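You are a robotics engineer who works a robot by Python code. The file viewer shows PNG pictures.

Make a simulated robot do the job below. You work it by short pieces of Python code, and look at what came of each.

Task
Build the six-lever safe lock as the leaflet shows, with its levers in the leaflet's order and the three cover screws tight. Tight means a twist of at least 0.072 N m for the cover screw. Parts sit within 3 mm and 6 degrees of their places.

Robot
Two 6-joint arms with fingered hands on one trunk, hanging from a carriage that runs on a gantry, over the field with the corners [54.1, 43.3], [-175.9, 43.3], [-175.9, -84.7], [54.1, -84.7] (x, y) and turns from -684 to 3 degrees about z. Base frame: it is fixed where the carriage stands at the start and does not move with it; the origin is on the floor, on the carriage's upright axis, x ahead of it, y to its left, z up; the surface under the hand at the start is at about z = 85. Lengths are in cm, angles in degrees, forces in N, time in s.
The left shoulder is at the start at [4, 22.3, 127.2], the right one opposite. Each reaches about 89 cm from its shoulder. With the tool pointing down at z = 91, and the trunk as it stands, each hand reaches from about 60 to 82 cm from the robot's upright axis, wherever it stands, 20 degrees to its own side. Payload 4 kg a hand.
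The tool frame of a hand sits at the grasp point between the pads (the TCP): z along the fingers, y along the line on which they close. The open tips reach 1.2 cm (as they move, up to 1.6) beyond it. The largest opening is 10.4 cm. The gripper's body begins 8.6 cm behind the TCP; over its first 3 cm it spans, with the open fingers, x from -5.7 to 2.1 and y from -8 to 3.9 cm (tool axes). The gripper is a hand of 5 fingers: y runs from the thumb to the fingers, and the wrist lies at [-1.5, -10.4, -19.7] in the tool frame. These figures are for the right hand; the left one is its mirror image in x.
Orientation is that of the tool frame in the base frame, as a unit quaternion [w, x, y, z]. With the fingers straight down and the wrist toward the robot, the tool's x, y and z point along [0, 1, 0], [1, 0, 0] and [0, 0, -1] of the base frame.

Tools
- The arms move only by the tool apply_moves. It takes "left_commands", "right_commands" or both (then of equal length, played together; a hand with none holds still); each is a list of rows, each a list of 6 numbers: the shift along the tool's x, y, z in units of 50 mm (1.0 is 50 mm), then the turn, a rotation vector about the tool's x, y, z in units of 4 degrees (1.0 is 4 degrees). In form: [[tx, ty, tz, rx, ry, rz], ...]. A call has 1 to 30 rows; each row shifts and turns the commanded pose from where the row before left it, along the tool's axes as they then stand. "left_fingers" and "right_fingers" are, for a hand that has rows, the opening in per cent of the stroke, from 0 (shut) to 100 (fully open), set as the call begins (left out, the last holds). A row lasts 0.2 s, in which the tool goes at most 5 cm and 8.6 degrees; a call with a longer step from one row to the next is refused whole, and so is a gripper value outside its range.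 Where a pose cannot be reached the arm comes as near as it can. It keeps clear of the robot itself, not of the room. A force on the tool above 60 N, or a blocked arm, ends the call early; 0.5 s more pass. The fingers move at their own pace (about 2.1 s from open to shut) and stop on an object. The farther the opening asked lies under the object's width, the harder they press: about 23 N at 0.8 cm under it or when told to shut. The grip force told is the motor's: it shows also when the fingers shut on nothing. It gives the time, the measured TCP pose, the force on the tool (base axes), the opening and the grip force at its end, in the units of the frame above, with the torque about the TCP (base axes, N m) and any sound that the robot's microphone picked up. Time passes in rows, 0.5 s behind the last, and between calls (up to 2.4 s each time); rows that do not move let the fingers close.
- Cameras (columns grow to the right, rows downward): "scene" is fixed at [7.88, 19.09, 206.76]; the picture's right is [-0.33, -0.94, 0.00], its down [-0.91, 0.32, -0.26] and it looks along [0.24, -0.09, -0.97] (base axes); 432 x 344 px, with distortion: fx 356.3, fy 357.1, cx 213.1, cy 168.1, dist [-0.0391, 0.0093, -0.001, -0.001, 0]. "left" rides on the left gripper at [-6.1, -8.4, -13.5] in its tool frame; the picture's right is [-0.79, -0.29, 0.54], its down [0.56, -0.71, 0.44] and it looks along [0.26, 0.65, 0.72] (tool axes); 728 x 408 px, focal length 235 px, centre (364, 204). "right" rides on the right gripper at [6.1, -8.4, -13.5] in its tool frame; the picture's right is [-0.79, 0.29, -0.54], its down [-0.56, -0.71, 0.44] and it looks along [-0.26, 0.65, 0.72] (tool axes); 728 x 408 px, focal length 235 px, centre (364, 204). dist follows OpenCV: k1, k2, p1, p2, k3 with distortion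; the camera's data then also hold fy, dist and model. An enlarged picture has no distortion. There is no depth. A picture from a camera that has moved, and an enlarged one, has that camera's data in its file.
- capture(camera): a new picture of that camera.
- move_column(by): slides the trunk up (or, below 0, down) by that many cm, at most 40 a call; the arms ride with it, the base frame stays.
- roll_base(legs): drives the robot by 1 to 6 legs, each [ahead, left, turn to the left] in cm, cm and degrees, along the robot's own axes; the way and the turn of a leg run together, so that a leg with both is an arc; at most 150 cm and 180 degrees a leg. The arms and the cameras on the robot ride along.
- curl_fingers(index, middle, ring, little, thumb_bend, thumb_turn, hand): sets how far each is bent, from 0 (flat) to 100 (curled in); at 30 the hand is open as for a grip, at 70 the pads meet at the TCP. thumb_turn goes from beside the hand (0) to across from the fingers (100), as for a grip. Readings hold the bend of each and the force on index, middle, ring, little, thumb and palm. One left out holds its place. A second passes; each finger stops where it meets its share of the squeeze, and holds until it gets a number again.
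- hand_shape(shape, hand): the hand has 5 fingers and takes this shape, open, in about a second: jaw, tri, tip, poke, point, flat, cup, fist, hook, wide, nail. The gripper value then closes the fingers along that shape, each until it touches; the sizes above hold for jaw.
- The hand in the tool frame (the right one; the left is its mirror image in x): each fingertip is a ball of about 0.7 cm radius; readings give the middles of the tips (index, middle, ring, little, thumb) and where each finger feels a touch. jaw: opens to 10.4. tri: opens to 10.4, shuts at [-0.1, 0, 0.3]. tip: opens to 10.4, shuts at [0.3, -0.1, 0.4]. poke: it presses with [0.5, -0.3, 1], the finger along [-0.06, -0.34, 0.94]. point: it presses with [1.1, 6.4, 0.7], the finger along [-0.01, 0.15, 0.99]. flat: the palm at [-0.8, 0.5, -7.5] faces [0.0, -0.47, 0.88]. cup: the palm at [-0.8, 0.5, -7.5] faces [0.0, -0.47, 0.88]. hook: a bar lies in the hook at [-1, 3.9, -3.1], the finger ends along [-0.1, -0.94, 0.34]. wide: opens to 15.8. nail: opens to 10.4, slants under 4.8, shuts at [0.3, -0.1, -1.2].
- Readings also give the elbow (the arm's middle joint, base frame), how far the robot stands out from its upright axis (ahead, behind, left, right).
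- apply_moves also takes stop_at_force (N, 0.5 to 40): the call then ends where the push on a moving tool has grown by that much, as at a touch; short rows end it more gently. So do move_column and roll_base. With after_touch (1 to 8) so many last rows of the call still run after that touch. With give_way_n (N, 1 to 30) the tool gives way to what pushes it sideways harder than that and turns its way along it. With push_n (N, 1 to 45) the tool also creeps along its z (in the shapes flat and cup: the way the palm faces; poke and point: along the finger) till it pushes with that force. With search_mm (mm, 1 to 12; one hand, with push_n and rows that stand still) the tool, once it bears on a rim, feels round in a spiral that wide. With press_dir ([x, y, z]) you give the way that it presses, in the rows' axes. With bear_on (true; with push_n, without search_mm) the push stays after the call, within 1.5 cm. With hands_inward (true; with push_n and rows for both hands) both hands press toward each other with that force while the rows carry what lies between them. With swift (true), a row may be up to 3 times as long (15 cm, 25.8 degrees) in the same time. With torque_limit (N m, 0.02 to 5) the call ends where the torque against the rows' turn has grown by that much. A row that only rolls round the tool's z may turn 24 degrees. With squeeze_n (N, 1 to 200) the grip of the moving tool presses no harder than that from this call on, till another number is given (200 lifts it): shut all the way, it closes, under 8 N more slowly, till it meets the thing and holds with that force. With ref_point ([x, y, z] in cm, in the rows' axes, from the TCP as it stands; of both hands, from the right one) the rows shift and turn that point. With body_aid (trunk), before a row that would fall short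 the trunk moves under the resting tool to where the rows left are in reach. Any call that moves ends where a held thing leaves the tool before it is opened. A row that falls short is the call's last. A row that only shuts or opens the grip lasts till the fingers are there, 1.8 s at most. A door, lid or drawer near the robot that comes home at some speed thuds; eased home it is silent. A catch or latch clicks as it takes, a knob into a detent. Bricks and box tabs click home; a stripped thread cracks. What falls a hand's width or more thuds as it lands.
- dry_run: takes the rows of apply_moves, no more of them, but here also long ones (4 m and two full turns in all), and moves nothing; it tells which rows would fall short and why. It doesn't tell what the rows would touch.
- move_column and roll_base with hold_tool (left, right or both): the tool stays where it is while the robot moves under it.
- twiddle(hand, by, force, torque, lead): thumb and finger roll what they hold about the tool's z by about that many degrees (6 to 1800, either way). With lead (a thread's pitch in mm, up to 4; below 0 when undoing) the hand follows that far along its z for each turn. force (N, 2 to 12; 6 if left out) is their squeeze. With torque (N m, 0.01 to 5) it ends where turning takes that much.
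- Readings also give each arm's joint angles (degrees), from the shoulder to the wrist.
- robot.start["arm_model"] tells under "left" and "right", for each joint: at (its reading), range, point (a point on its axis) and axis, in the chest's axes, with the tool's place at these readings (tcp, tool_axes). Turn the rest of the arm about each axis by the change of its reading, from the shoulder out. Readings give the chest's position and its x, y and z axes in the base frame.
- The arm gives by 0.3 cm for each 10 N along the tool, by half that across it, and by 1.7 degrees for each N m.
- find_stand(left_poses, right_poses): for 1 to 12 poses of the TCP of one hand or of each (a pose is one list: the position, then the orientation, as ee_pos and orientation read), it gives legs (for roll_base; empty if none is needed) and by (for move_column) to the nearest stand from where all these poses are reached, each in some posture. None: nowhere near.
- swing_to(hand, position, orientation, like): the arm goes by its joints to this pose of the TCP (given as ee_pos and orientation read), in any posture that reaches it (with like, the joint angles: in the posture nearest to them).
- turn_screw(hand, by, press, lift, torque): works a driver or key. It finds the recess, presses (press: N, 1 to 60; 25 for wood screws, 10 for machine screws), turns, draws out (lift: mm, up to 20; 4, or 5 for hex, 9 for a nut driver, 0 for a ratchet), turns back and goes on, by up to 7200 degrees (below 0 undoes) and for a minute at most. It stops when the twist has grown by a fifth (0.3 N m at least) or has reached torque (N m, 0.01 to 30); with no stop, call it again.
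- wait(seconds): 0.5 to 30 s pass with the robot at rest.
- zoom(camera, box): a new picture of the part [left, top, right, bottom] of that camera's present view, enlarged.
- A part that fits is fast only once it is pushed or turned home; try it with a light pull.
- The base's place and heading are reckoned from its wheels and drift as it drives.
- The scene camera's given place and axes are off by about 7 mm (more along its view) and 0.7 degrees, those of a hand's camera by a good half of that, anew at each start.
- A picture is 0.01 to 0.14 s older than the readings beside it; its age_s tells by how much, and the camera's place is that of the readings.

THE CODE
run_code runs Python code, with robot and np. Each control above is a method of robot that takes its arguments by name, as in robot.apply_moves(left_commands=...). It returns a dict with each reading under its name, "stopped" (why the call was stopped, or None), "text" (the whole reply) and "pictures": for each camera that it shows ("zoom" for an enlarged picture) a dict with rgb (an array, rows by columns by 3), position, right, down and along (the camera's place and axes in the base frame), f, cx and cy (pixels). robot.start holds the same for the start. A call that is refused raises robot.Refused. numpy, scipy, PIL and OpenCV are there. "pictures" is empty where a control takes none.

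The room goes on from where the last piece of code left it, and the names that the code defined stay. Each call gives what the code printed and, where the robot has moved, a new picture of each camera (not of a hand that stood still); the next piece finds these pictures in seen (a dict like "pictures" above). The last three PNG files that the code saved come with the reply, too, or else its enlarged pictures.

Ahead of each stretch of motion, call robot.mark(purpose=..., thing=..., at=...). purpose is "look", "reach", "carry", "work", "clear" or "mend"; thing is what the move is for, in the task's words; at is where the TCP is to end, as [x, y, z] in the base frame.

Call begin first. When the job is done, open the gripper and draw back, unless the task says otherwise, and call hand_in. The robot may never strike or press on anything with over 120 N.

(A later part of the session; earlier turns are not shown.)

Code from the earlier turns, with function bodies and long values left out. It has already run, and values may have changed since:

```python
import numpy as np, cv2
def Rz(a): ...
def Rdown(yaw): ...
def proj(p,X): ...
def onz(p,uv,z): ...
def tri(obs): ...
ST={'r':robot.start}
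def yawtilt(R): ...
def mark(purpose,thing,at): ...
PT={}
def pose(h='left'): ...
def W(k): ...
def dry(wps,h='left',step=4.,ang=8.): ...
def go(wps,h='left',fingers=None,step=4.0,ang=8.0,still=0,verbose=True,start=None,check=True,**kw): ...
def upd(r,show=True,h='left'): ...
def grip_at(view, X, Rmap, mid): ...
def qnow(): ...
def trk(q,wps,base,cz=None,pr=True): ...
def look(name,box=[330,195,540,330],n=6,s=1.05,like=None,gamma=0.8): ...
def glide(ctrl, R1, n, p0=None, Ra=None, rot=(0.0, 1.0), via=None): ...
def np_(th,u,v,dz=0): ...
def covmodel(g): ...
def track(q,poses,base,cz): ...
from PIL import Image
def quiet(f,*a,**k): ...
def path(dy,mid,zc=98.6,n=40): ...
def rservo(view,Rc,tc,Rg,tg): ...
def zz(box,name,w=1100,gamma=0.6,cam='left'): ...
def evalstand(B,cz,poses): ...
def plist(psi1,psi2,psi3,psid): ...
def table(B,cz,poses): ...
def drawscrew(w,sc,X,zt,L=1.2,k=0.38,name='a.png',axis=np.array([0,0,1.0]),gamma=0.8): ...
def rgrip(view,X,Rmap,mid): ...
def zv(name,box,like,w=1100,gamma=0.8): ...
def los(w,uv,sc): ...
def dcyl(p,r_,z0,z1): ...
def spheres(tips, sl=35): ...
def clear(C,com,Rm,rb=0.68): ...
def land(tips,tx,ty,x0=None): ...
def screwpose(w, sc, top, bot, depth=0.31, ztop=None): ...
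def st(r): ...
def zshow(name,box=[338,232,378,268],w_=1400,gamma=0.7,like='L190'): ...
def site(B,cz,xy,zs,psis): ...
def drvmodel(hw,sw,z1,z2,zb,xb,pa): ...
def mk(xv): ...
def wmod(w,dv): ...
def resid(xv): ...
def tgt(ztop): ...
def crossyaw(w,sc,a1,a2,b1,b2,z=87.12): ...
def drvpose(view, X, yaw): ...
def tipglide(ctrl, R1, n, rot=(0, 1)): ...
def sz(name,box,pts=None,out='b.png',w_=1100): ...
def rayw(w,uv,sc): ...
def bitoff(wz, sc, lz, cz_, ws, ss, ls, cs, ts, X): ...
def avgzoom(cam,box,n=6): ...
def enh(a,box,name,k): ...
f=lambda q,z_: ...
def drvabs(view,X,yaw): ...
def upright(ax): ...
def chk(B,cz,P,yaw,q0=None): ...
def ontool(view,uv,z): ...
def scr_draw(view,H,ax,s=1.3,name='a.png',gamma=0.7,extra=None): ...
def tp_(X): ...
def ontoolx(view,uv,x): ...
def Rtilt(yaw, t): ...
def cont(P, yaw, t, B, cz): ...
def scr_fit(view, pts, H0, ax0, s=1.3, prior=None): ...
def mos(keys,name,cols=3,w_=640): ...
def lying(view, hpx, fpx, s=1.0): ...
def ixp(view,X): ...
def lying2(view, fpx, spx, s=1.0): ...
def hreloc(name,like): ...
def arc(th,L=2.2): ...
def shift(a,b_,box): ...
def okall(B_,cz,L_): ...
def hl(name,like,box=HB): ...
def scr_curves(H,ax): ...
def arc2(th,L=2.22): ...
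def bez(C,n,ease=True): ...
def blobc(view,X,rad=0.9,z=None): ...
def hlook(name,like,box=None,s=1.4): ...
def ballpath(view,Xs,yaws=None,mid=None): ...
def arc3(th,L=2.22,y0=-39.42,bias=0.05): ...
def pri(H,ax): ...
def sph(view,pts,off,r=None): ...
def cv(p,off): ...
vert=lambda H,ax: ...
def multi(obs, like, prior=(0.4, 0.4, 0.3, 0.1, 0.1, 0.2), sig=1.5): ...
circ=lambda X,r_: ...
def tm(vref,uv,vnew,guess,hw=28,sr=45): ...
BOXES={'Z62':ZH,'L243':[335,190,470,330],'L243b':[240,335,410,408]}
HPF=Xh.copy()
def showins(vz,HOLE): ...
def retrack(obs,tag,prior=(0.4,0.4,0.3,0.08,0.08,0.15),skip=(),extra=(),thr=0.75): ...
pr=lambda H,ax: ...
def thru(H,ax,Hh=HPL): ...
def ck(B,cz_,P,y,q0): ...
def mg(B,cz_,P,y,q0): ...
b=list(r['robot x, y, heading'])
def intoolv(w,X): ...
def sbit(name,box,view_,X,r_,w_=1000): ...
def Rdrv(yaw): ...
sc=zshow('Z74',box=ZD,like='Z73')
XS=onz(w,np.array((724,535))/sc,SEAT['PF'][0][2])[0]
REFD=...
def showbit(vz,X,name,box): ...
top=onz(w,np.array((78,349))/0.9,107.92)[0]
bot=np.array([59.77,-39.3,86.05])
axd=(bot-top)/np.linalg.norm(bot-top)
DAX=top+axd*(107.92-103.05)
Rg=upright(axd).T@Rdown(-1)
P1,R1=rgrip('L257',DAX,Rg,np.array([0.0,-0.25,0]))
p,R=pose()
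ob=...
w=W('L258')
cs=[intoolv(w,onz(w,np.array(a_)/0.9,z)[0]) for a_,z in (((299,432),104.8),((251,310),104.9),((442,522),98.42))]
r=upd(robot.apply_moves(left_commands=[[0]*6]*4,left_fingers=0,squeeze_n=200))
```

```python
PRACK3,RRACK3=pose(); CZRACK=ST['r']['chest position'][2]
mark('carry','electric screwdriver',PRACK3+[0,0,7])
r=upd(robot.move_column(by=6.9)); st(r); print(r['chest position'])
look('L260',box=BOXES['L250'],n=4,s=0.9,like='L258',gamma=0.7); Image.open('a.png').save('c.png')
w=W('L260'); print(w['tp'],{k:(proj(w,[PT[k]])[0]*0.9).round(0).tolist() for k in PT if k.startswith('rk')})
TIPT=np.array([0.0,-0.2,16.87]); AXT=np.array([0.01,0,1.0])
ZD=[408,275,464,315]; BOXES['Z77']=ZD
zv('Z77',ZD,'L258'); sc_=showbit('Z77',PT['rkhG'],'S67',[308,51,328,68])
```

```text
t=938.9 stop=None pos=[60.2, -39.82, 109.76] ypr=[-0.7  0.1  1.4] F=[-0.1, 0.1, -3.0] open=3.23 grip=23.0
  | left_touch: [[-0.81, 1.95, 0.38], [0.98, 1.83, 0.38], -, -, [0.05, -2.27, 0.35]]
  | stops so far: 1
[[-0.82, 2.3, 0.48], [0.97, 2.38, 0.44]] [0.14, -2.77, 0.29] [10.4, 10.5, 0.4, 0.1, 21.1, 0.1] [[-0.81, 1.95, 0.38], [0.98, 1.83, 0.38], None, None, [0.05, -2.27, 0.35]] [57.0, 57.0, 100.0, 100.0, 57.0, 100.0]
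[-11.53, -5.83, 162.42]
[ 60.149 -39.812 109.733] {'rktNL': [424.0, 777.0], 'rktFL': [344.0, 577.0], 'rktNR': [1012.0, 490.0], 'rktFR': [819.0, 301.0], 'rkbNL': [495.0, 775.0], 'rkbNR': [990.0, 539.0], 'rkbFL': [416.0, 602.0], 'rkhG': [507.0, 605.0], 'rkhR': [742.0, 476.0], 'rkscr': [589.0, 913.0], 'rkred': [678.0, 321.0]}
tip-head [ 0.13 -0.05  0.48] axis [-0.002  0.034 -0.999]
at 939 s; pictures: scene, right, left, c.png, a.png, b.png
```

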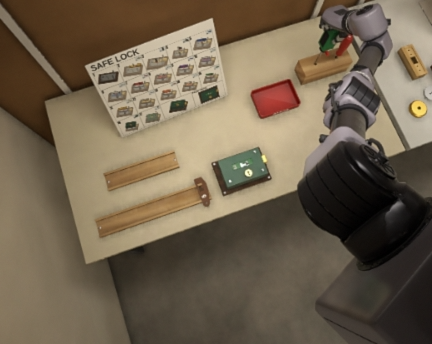

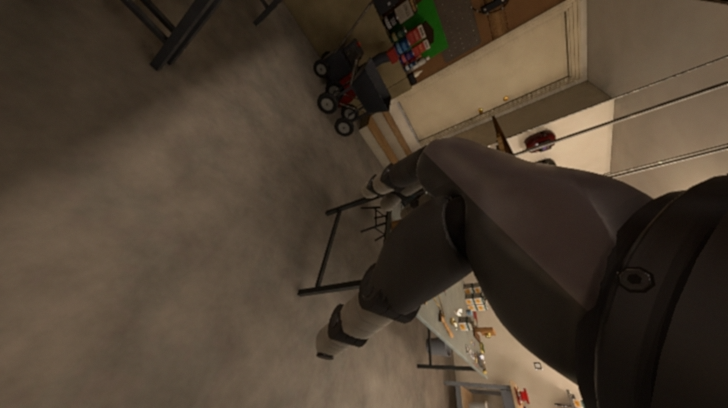

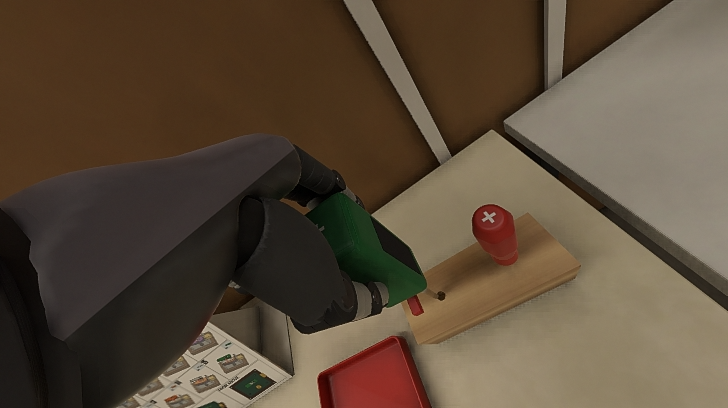

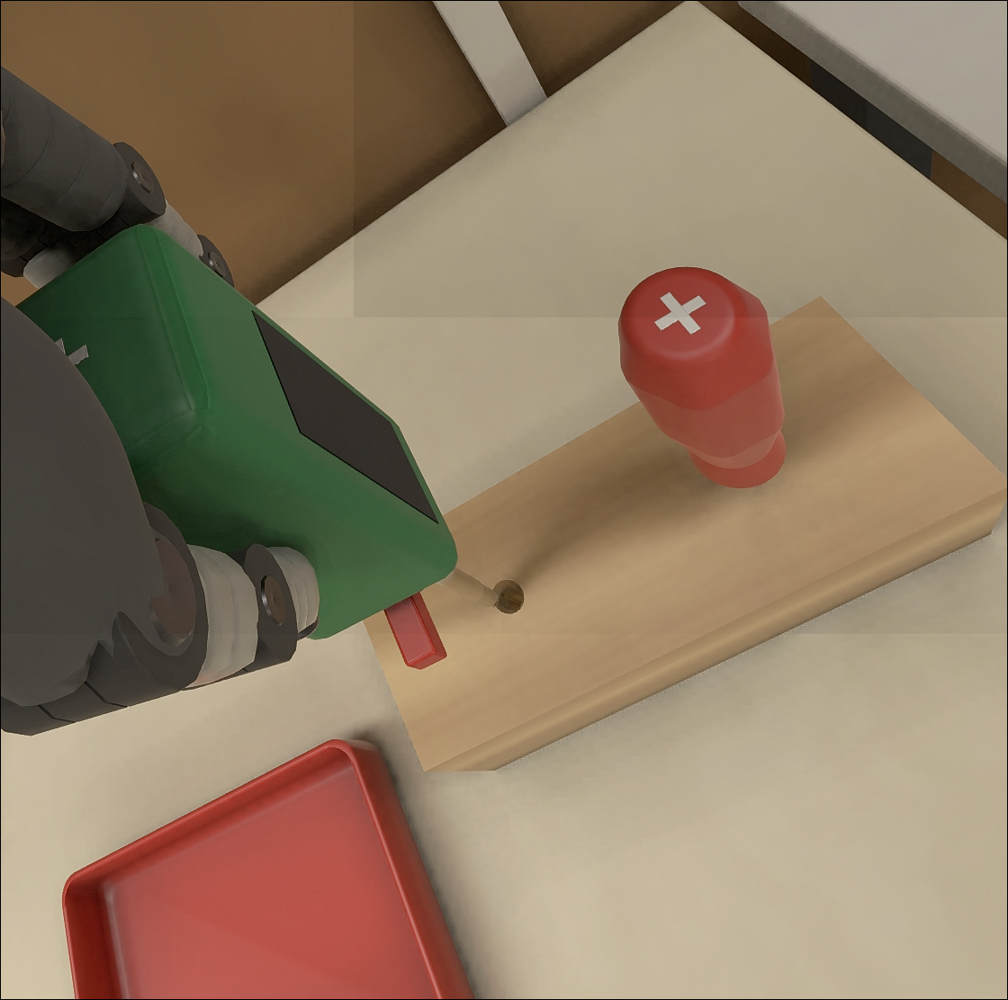

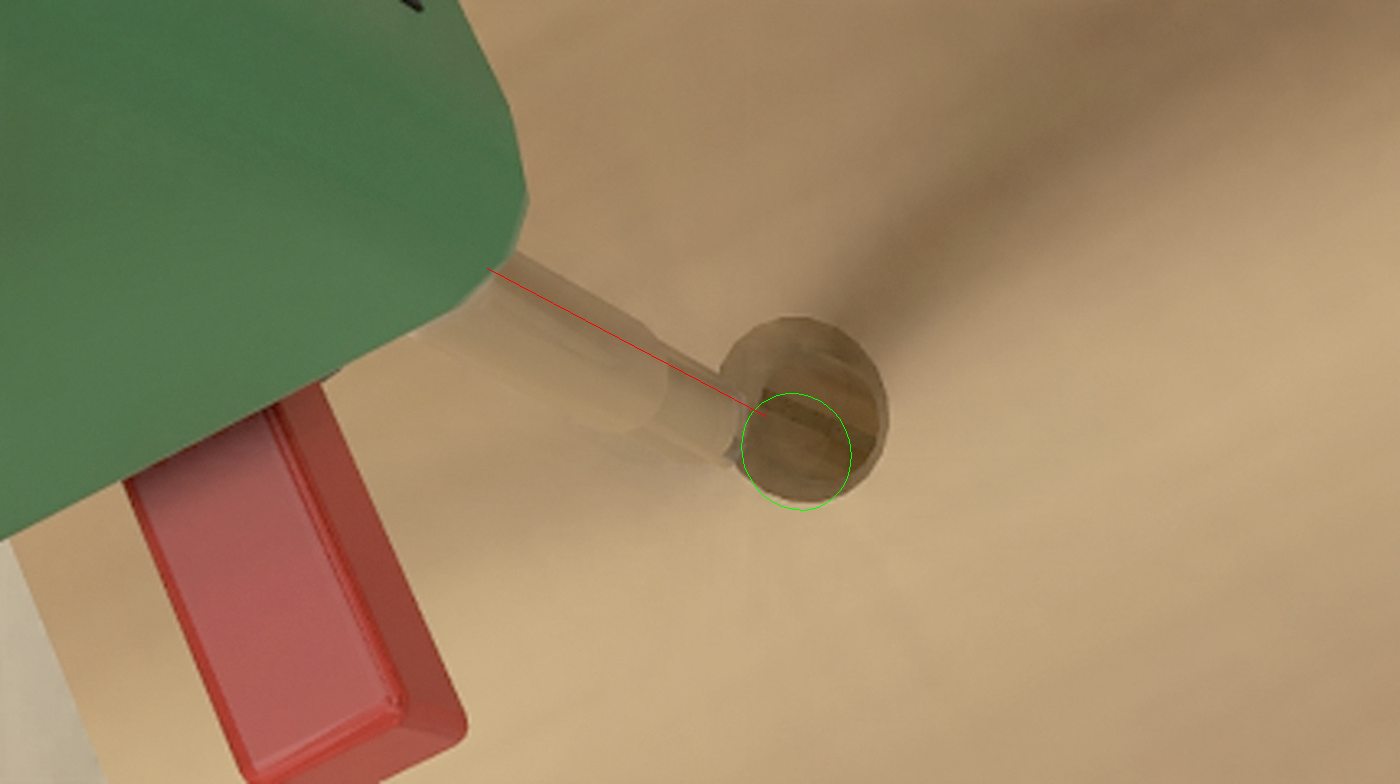

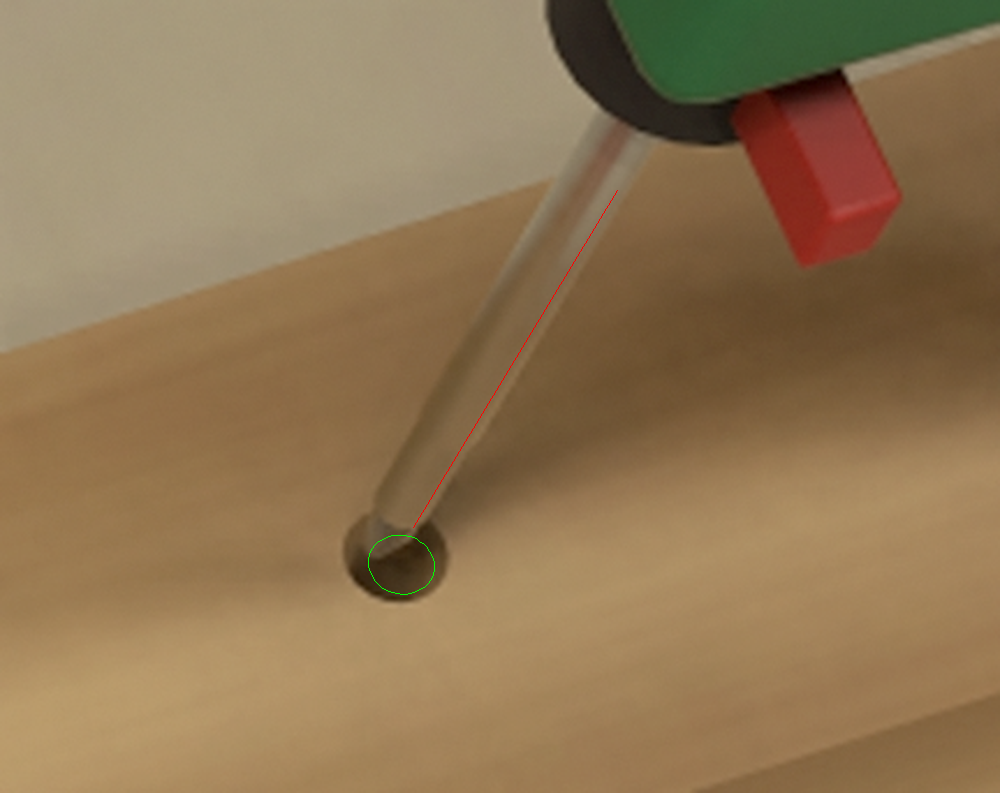

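```python
TIPT=ontool('Z77',np.array((713,428))/sc,16.87)-np.array([0.03,0.04,0]); AXT=np.array([0.025,0.005,1.0]); AXT/=np.linalg.norm(AXT); print(TIPT)
P1,R1=grip_at('Z74_b',XS+[0,0,1.3],Rdrv(25),TIPT); p,R=pose(); T1=P1+R1@TIPT; T0=p+R@TIPT; print(T0,T1)
wps=tipglide([T0+[0,0,5],T1+[6,-8,2.5],T1+[0,0,2],T1],R1,17)
for P,R_,_ in wps[:6]: print((P+R_@TIPT).round(1),end=' ')
trk(qnow(),wps,b); print(dry(wps)['text'][:60])
mark('carry','electric screwdriver',P1)
r=go(wps,still=1); st(r)
BOXES['Z74']=ZD
o2,new=retrack(REFD,'c',extra=['Z74'],prior=(0.4,0.4,0.15,0.25,0.25,0.3))
sc_=showbit(new['Z74'],XS,'S68',[246,138,266,156])
```

```text
[ 0.301 -0.16  16.87 ]
[ 60.149 -39.032  92.847] [36.153 -6.261 94.399]
[ 60.1 -39.   93.3] [ 59.8 -38.6  93.9] [ 59.1 -37.6  94.6] [ 57.8 -35.7  95.3] [ 55.8 -33.1  95.8] [ 53.3 -29.6  96.3] q [-37.  17. 120. -23. -88. 102.] margin 23 J2min 14 err 0.00 ymax 19 maxstep 10
every row is in reach
left fingertips at the last pose, as n
t=942.8 stop=None pos=[36.46, -6.22, 111.43] ypr=[24.9  0.5 -1. ] F=[0.0, -0.4, -3.1] open=3.18 grip=22.6
  | left_touch: [[-0.78, 1.98, 0.39], [1.04, 1.89, 0.43], -, -, [0.0, -2.17, 0.29]]
  | stops so far: 1
[[-0.85, 2.41, 0.33], [0.97, 2.38, 0.44]] [-0.11, -2.74, 0.21] [11.7, 10.6, 0.2, 0.0, 22.3, 0.0] [[-0.78, 1.98, 0.39], [1.04, 1.89, 0.43], None, None, [0.0, -2.17, 0.29]] [57.0, 57.0, 100.0, 100.0, 57.0, 100.0]
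lost 1 0
multi [ 0.165  0.071 -0.139 -0.146 -0.156 -0.2  ] res [-0.   1.   0.  -0.3  0.1 -0.5  0.8  0.3  0.1 -0.  -0.5  0.1 -0.3 -0.6]
tip-head [0.13 0.03 1.5 ] axis [-0.002  0.007 -1.   ]
at 943 s; pictures: scene, left, a.png, b.png
```

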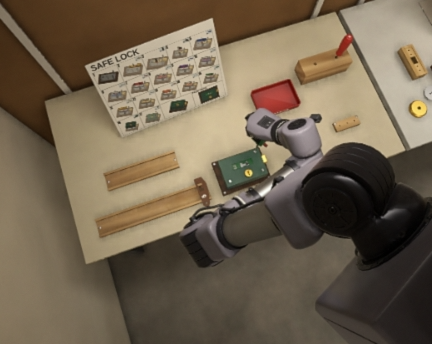

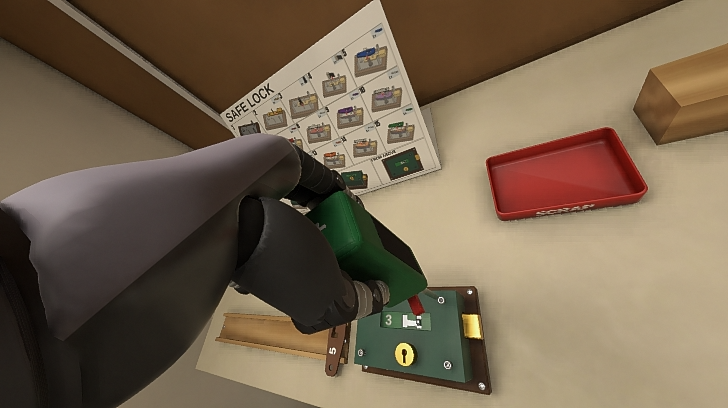

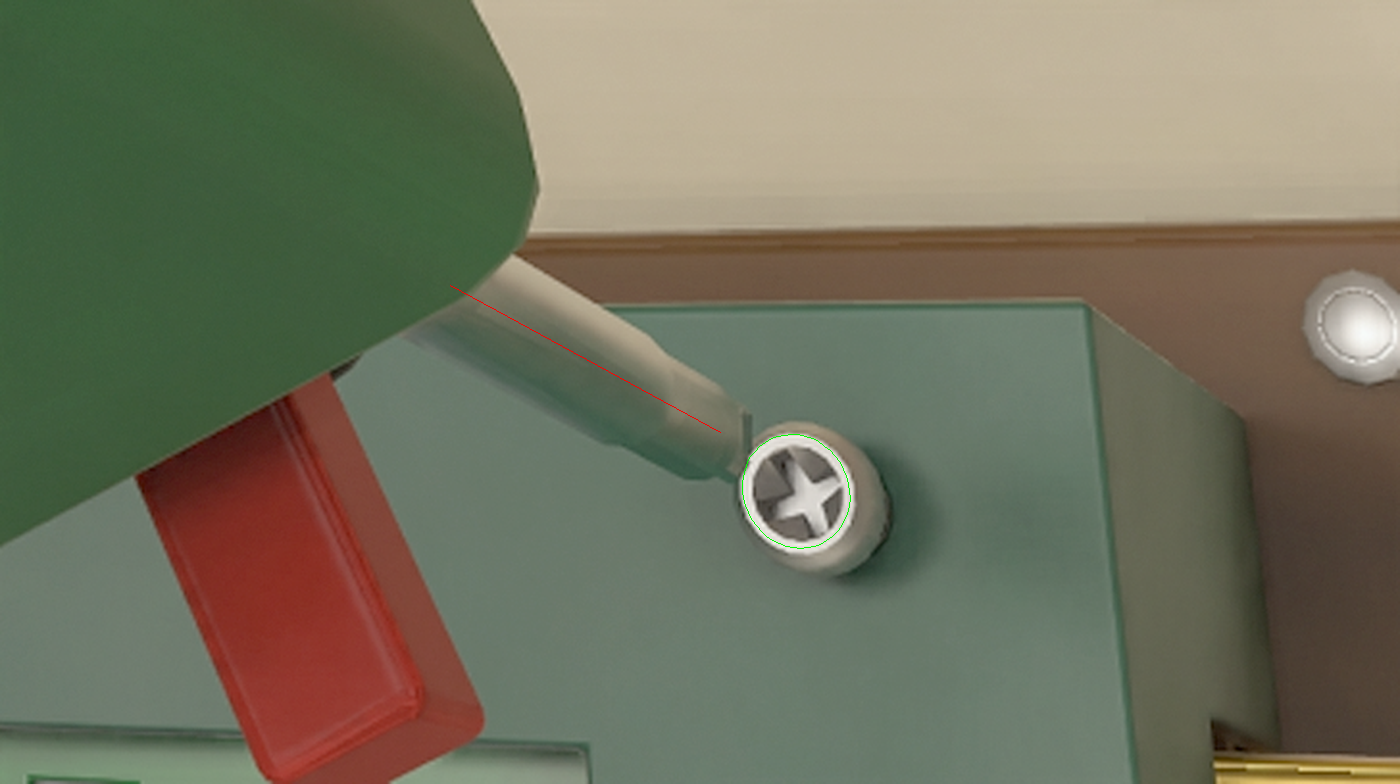

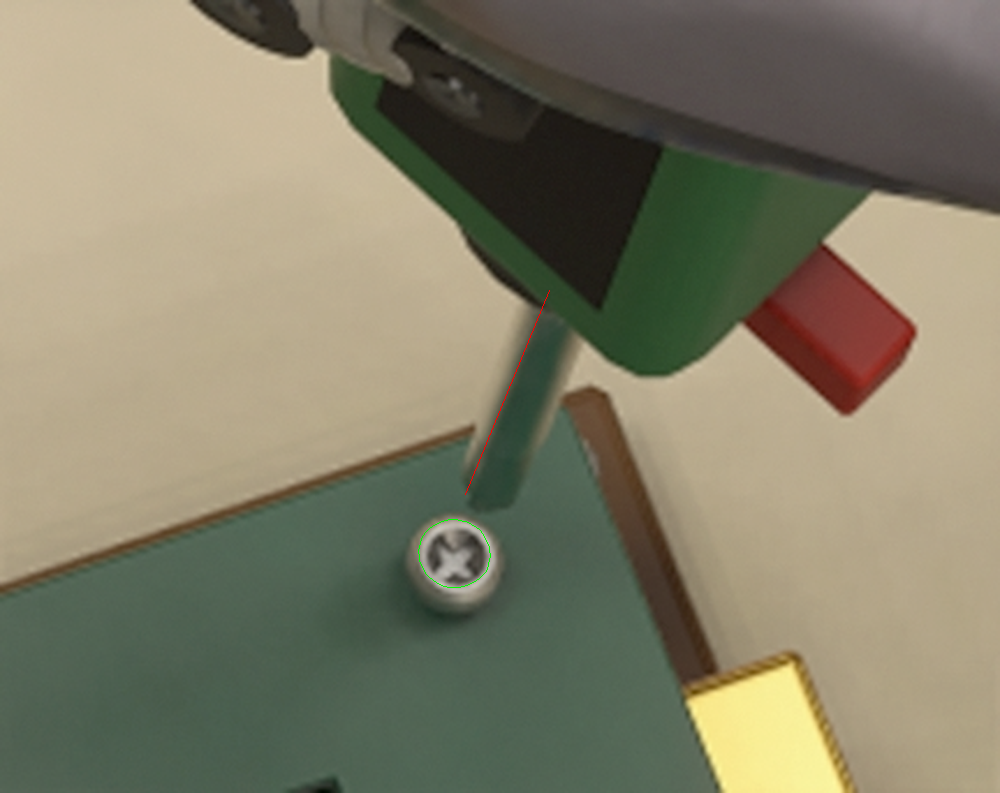

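```python
vz=new['Z74']
ax_,o1,o2_=bitoff(W(vz),sc,[(458,298),(718,440)],(797,492),W('S68'),sc_,[(553,320),(497,470)],(455,554),(490,497),XS)
w=W(vz); tt=w['tR'].T@(XS+o2_-w['tp']); print('axis in tool',(w['tR'].T@ax_).round(3),'tip in tool',tt.round(2))
TIPT=np.array([tt[0],tt[1],16.87]); AXT=0.5*AXT+0.5*(w['tR'].T@ax_); AXT/=np.linalg.norm(AXT)
P1,R1=rgrip(vz,XS+[0,0,0.55],Rdrv(25),TIPT); p,R=pose(); print(P1+R1@TIPT-p-R@TIPT, yawtilt(R1))
wps=tipglide([P1+R1@TIPT+[0,0,0.4],P1+R1@TIPT],R1,4)
mark('work','cover screw',P1)
r=go(wps,still=1); st(r)
o2,new=retrack(REFD,'d',extra=['Z74'],prior=(0.4,0.4,0.15,0.25,0.25,0.3))
sc_=showbit(new['Z74'],XS,'S69',[246,138,266,156])
```

```text
axis [-0.009 -0.003 -1.   ] at mark [-0.008 -0.118  0.   ] tip [-0.006 -0.137  1.678] [ 0.007 -0.113  1.678] shift px [-1. -1.] [-1. -0.]
axis in tool [ 0.019 -0.006  1.   ] tip in tool [ 0.22 -0.33 16.69]
[-0.011  0.118 -0.949] [25.2    0.06  -1.066]
t=943.9 stop=None pos=[36.27, -6.13, 110.59] ypr=[25.3  0.1 -1.4] F=[-0.3, 0.8, -2.6] open=3.13 grip=23.1
  | left_touch: [[-0.84, 2.03, 0.41], [1.03, 1.9, 0.43], -, -, [-0.02, -2.18, 0.3]]
  | stops so far: 1
[[-0.85, 2.41, 0.33], [0.97, 2.38, 0.44]] [-0.11, -2.74, 0.21] [11.3, 10.6, 0.1, 0.1, 21.8, 0.1] [[-0.84, 2.03, 0.41], [1.03, 1.9, 0.43], None, None, [-0.02, -2.18, 0.3]] [57.0, 57.0, 100.0, 100.0, 57.0, 100.0]
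lost 1 0
multi [-0.135  0.071  0.013  0.007  0.033 -0.245] res [ 0.1  0.   0.1  0.   0.1  0.1 -0.2  0.1  0.  -0.2 -0.1  0.1  0.  -0.2]
tip-head [-0.07 -0.03  0.59] axis [ 0.001  0.001 -1.   ]
at 944 s; pictures: scene, left, a.png, b.png
```

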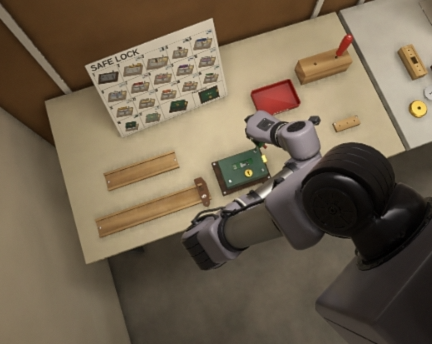

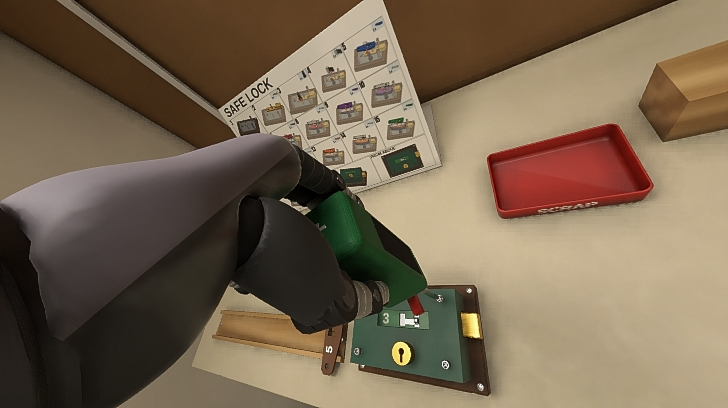

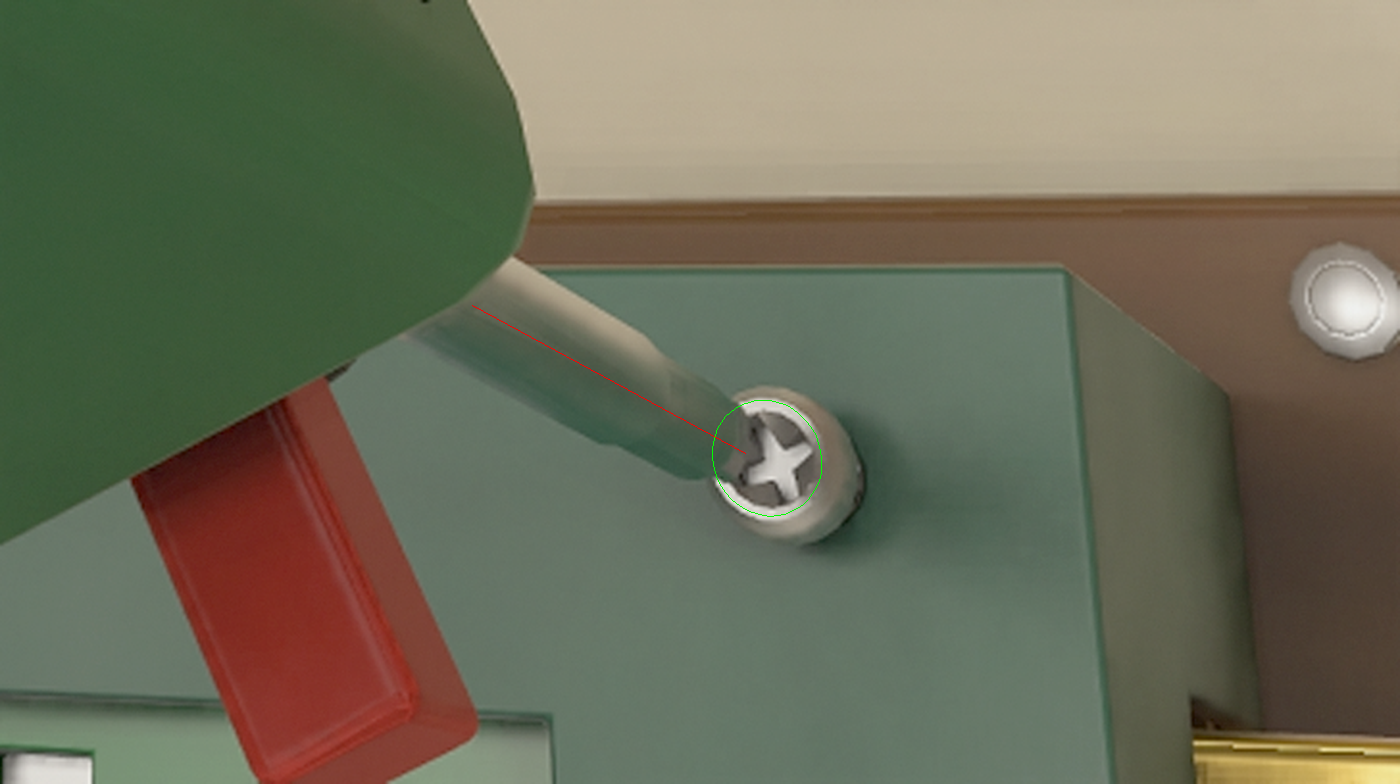

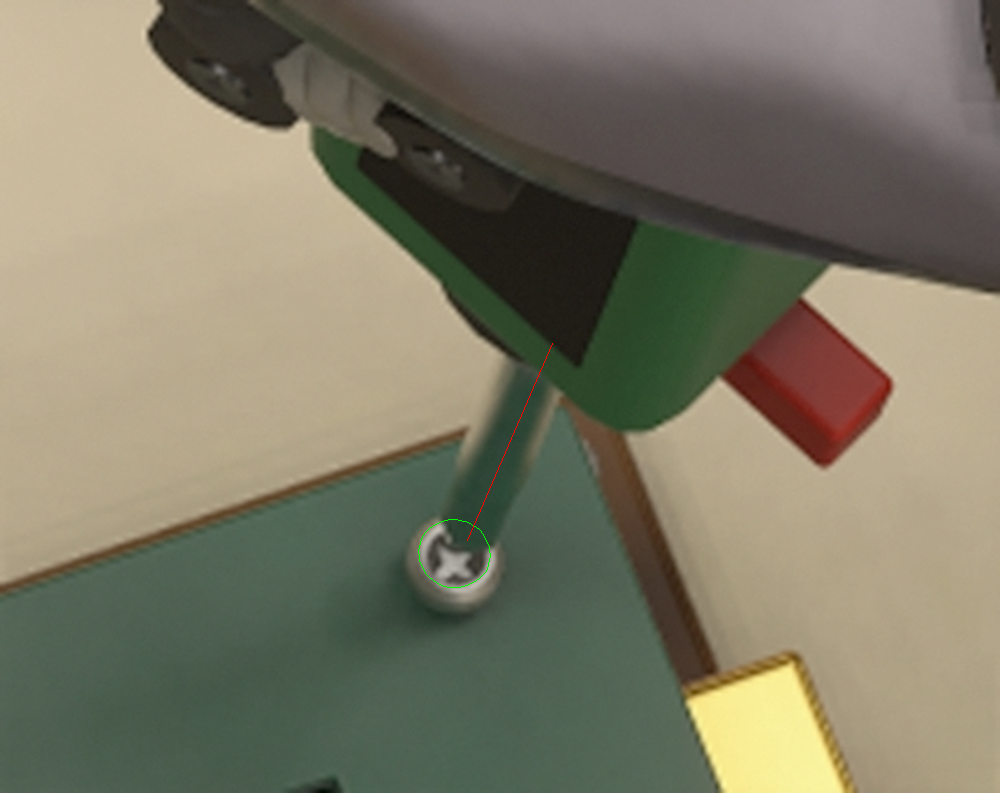

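```python
mark('work','cover screw',pose()[0]-[0,0,1.2])
r=robot.turn_screw(hand='left',by=3600,press=13,lift=6); upd(r); print(r['text'])
o2,new=retrack(REFD,'e',extra=['Z74'],prior=(0.4,0.4,0.15,0.25,0.25,0.3))
sc_=showbit(new['Z74'],XS,'S70',[246,138,266,156])
```

```text
t=1022.6 stop=None pos=[36.08, -5.94, 107.66] ypr=[26.  -0.1 -2.8] F=[-0.6, -1.2, -2.6] open=3.3 grip=22.9
  | left_touch: [[-0.89, 2.18, 0.45], [0.89, 1.84, 0.26], [2.11, 1.05, -3.92], -, [-0.08, -2.24, 0.22]]
  | stops so far: 1
  | turned: 0.0
clock: 1022.6
left_ee_pos: [36.08, -5.94, 107.66]
left_orientation: [0.021, 0.53, 0.848, -0.012]
left_ft_force: [-0.6, -1.2, -2.6]
left_wrist_torque: [-0.16, 0.02, 0.2]
left_opening: 3.3
left_grip_force: 22.9
left_shape: tri
left_bend: [56.0, 59.0, 100.0, 100.0, 57.0, 99.0]
left_finger forces: [13.0, 9.7, 2.3, 0.1, 24.7, 0.0]
left_fingertips: [[-0.73, 2.64, 0.41], [0.97, 2.23, 0.32], [2.75, -0.42, -6.53], [4.32, -0.69, -7.05], [-0.2, -2.78, 0.31]]
left_touch: [[-0.89, 2.18, 0.45], [0.89, 1.84, 0.26], [2.11, 1.05, -3.92], -, [-0.08, -2.24, 0.22]]
left_joint angles: [-34.7, 12.6, 0.0, 113.0, -27.1, -81.6, 103.8]
left_elbow: [10.01, 17.89, 132.97]
right_ee_pos: [-23.64, -59.71, 128.93]
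right_orientation: [0.062, 0.978, -0.042, -0.196]
right_ft_force: [0.5, 0.4, 0.2]
right_wrist_torque: [0.0, 0.02, -0.01]
right_opening: 10.37
right_grip_force: 0.1
right_shape: jaw
right_bend: [30.0, 30.0, 30.0, 30.0, 30.0, 98.0]
right_finger forces: [0.0, 0.1, 0.0, 0.0, 0.0, 0.0]
right_fingertips: [[1.01, 5.8, 0.31], [-1.08, 5.94, 0.36], [-3.07, 5.89, 0.0], [-5.48, 5.53, -1.79], [-0.02, -5.99, 0.21]]
right_joint angles: [4.9, 17.1, 0.0, 132.0, 157.4, 104.6, -166.6]
right_elbow: [-36.63, -28.61, 130.05]
trunk travel left (down, up): [-79.6, 0.4]
robot x, y, heading: [-11.66, -6.58, -64.8]
stands out: [50.4, 19.3, 49.1, 40.8]
chest position: [-11.52, -5.85, 162.42]
chest axes: [[0.4259, -0.9048, 0.0], [0.9048, 0.4259, -0.0002], [0.0002, 0.0001, 1.0]]
stops so far: 1
turned: 0.0
lost 1 0
lost 4 0
lost 6 0
multi [ 0.183  0.013  0.064 -0.057  0.11   0.037] res [ 0.6 -2.5 -0.4  0.2 -0.3  1.6 -0.7 -0.3  0.8  1.1]
tip-head [-0.02 -0.33 -2.19] axis [ 0.013 -0.021 -1.   ]
at 1023 s; pictures: scene, left, a.png, b.png
```

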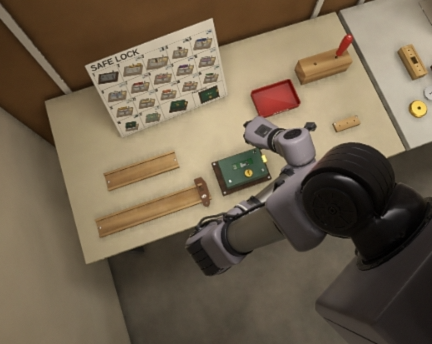

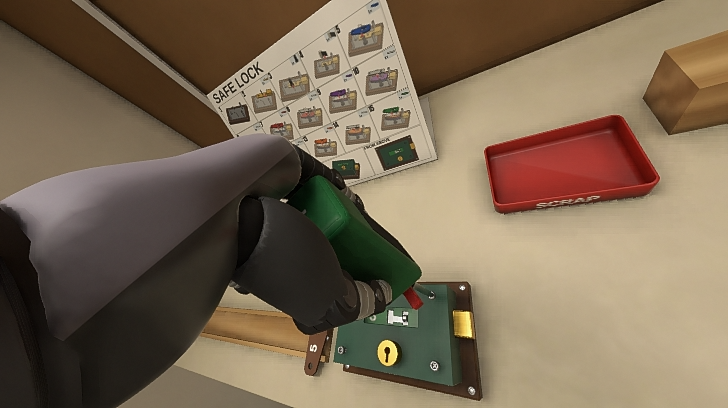

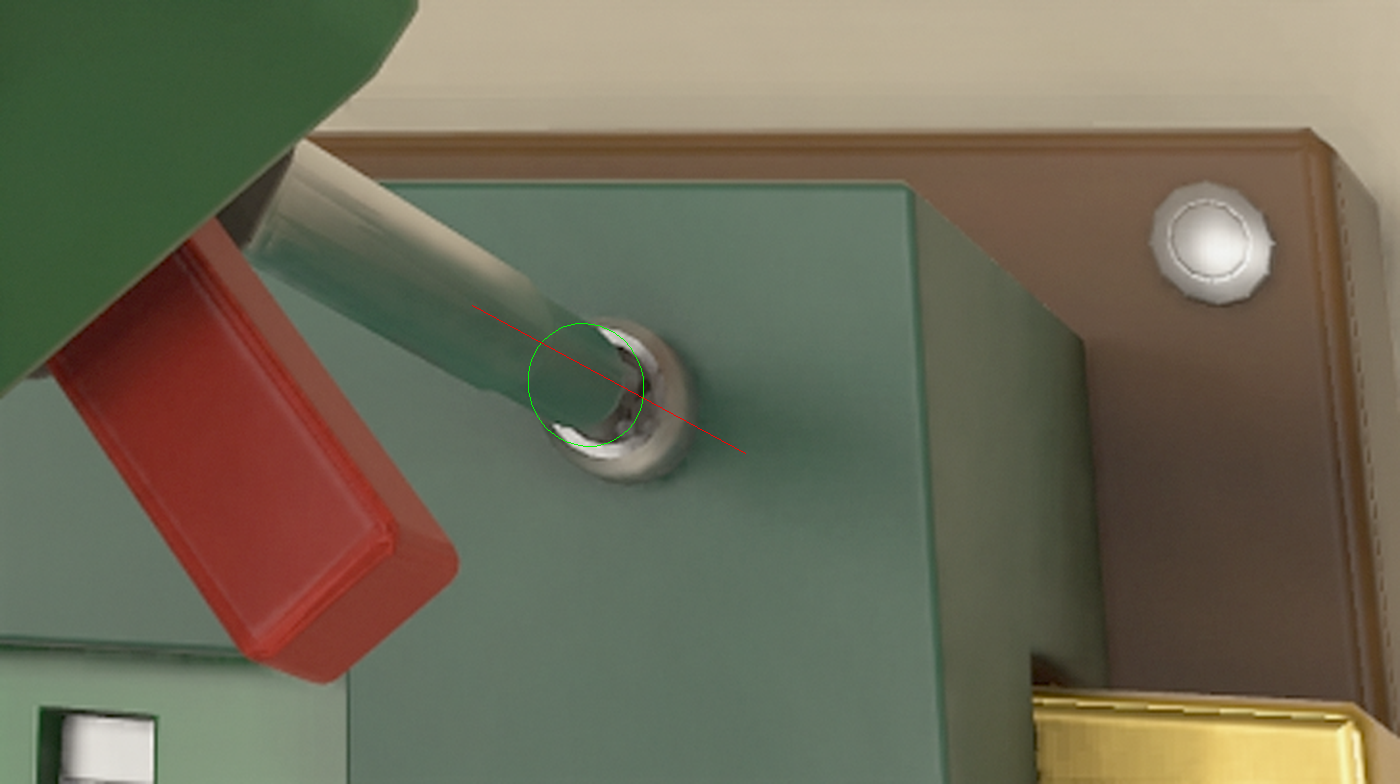

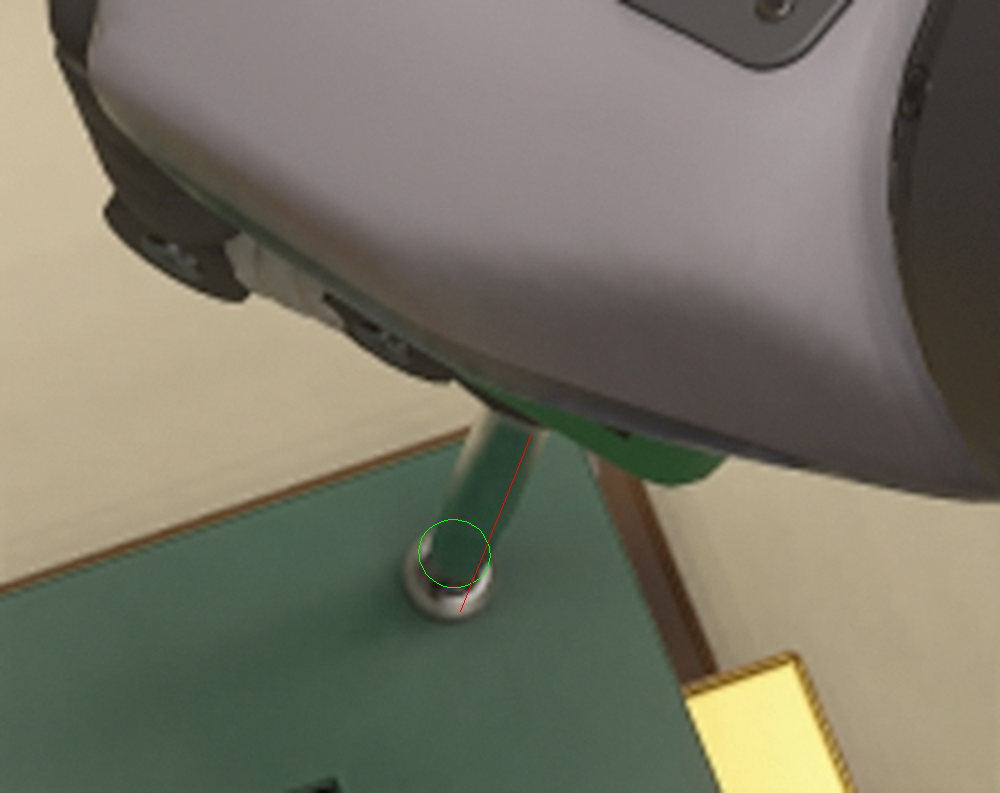

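```python
print({k:r[k] for k in r if k not in ('text','pictures') and not k.startswith('left_') and not k.startswith('right_')})
p,R=pose(); mark('clear','cover screw',p+[0,0,2.2])
ax0=np.array([0,0,1.]); Tq=p+R@np.array([0.6,-0.3,15.2])
def about(deg,dz):
    Q=Rz(deg); return (Tq+Q@(p-Tq)+[0,-0.05*min(1,dz),dz],Q@R,5)
r=go([about(1.2,0.15),about(2,0.4),about(2,0.9),about(2,1.6),about(2,2.2)],still=2); st(r); print(r['left_wrist_torque'])
o2,new=retrack(REFD,'f',extra=['Z74'],prior=(0.4,0.4,0.15,0.25,0.25,0.3))
sc_=showbit(new['Z74'],XS,'S71',[246,138,266,156])
```

```text
{'stopped': None, 'clock': 1022.6, 'trunk travel left (down, up)': [-79.6, 0.4], 'robot x, y, heading': [-11.66, -6.58, -64.8], 'stands out': [50.4, 19.3, 49.1, 40.8], 'chest position': [-11.52, -5.85, 162.42], 'chest axes': [[0.4259, -0.9048, 0.0], [0.9048, 0.4259, -0.0002], [0.0002, 0.0001, 1.0]], 'stops so far': 1, 'turned': 0.0}
t=1024.2 stop=None pos=[35.95, -5.89, 109.9] ypr=[27.8 -0.2 -2.7] F=[-0.16, -0.09, -3.07] open=3.25 grip=22.7
  | left_touch: [[-0.8, 2.09, 0.39], [0.91, 1.86, 0.33], [2.08, 1.19, -3.76], -, [0.05, -2.27, 0.34]]
  | stops so far: 1
[[-0.73, 2.53, 0.39], [0.98, 2.19, 0.36]] [-0.05, -2.84, 0.28] [11.5, 10.7, 0.7, 0.1, 22.5, 0.0] [[-0.8, 2.09, 0.39], [0.91, 1.86, 0.33], [2.08, 1.19, -3.76], None, [0.05, -2.27, 0.34]] [56.0, 59.0, 100.0, 100.0, 57.0, 100.0]
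[-0.01, 0.0, 0.01]
lost 1 0
lost 4 0
multi [ 0.018  0.041  0.058 -0.015 -0.042 -0.371] res [ 0.9 -0.9 -0.8  0.8 -0.3  0.1 -0.2 -0.1 -0.  -0.2  0.3  0.2]
tip-head [-0.   -0.19 -0.06] axis [ 0.016 -0.02  -1.   ]
at 1024 s; pictures: scene, left, a.png, b.png
```

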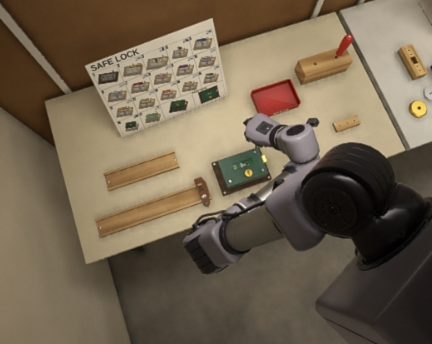

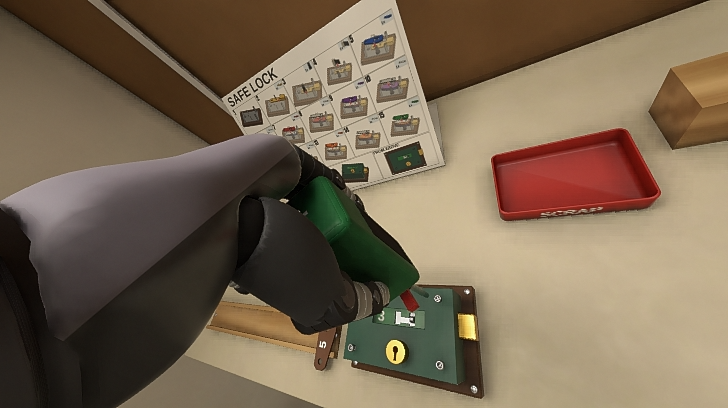

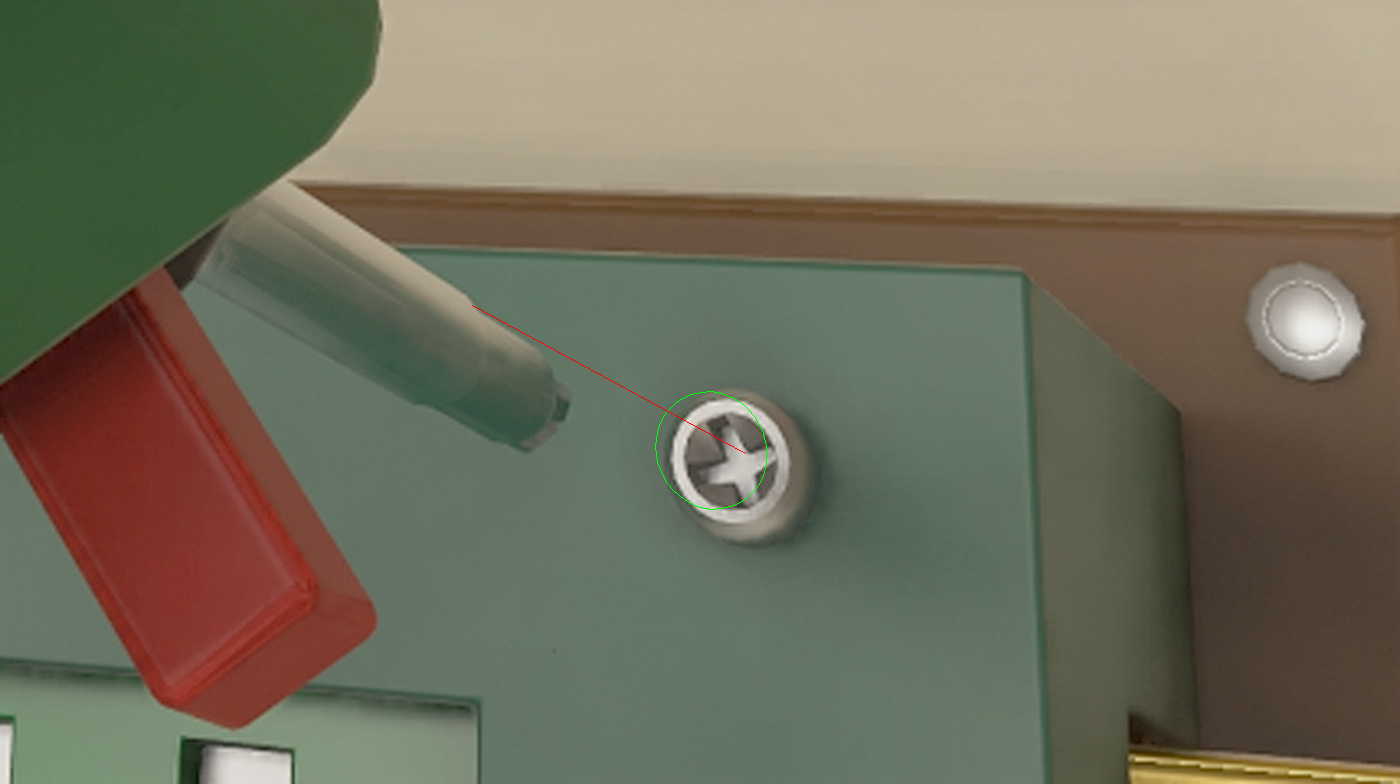

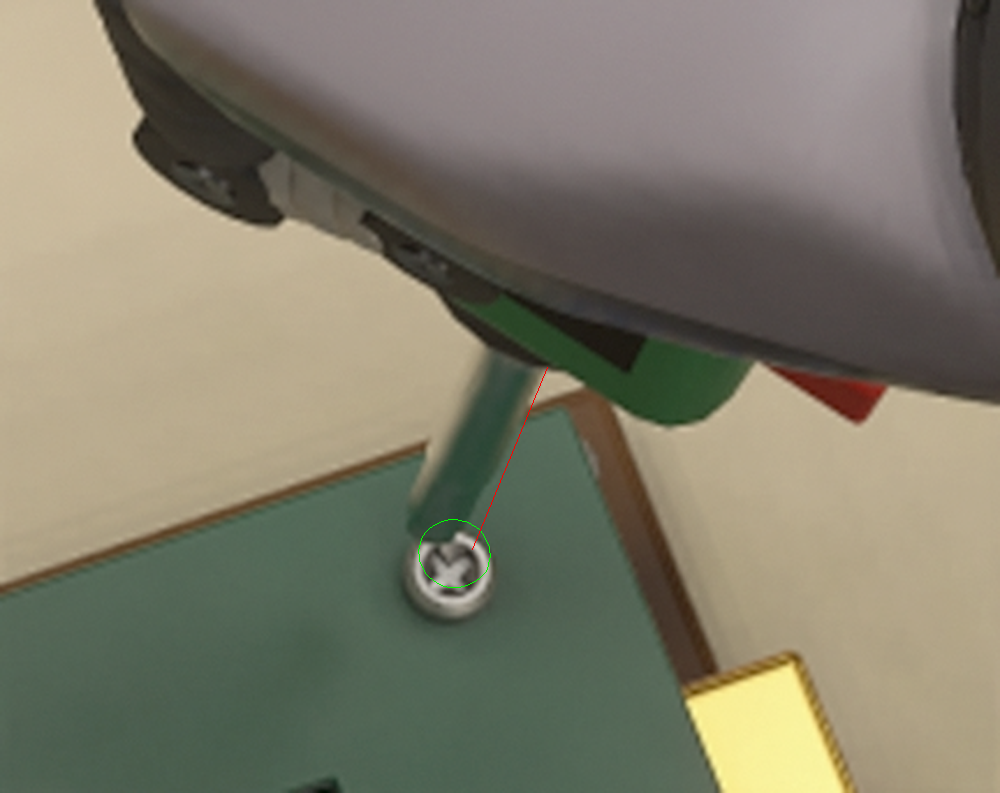

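```python
vz=new['Z74']; w=W(vz); ws=W('S71')
ds=proj(ws,[XS])[0]*sc_-np.array((455,554))
X,e=tri([(w,np.array((731,461))/sc),(ws,(np.array((450,568))+ds)/sc_)]); print(X,e,'over cover',X[2]-HPF[2])
for nm,w_,uv in (('hand',w,np.array((731,461))/sc),('scene',ws,(np.array((450,568))+ds)/sc_)):
    o,d=rayw(w_,uv,1.0); t=((HPF-o)[:2]@d[:2])/(d[:2]@d[:2]); print(nm,(o+t*d-HPF).round(2))
XPF=np.array([*HPF[:2],X[2]])
ax_,o1,o2_=bitoff(w,sc,[(240,228),(535,408)],(731,461),ws,sc_,[(513,362),(440,520)],(450,568),(437,528),X)
tt=w['tR'].T@(X+o2_-w['tp']); print('axis in tool',(w['tR'].T@ax_).round(3),'tip in tool',tt.round(2),[ontool(vz,np.array((535,408))/sc,z).round(2) for z in (15,15.2,15.4)])
look('L261',box=[250,130,470,340],n=4,s=1.1,like=vz,gamma=0.6)
```

```text
[36.187 -6.242 92.628] [0.00687297269867238, 0.0068729726986771515] over cover 0.45018510539171075
hand [-0.05  0.03  0.45]
scene [-0.02 -0.02  0.26]
axis [ 0.006  0.021 -1.   ] at mark [-0.121  0.514  0.   ] tip [-0.137  0.464  2.192] [-0.134  0.469  2.192] shift px [0. 1.] [-1. -1.]
axis in tool [0.062 0.009 0.998] tip in tool [ 0.78 -0.14 15.03] [array([ 0.83, -0.06, 15.  ]), array([ 0.88, -0.  , 15.2 ]), array([ 0.93,  0.05, 15.4 ])]
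at 1024 s; pictures: a.png
```

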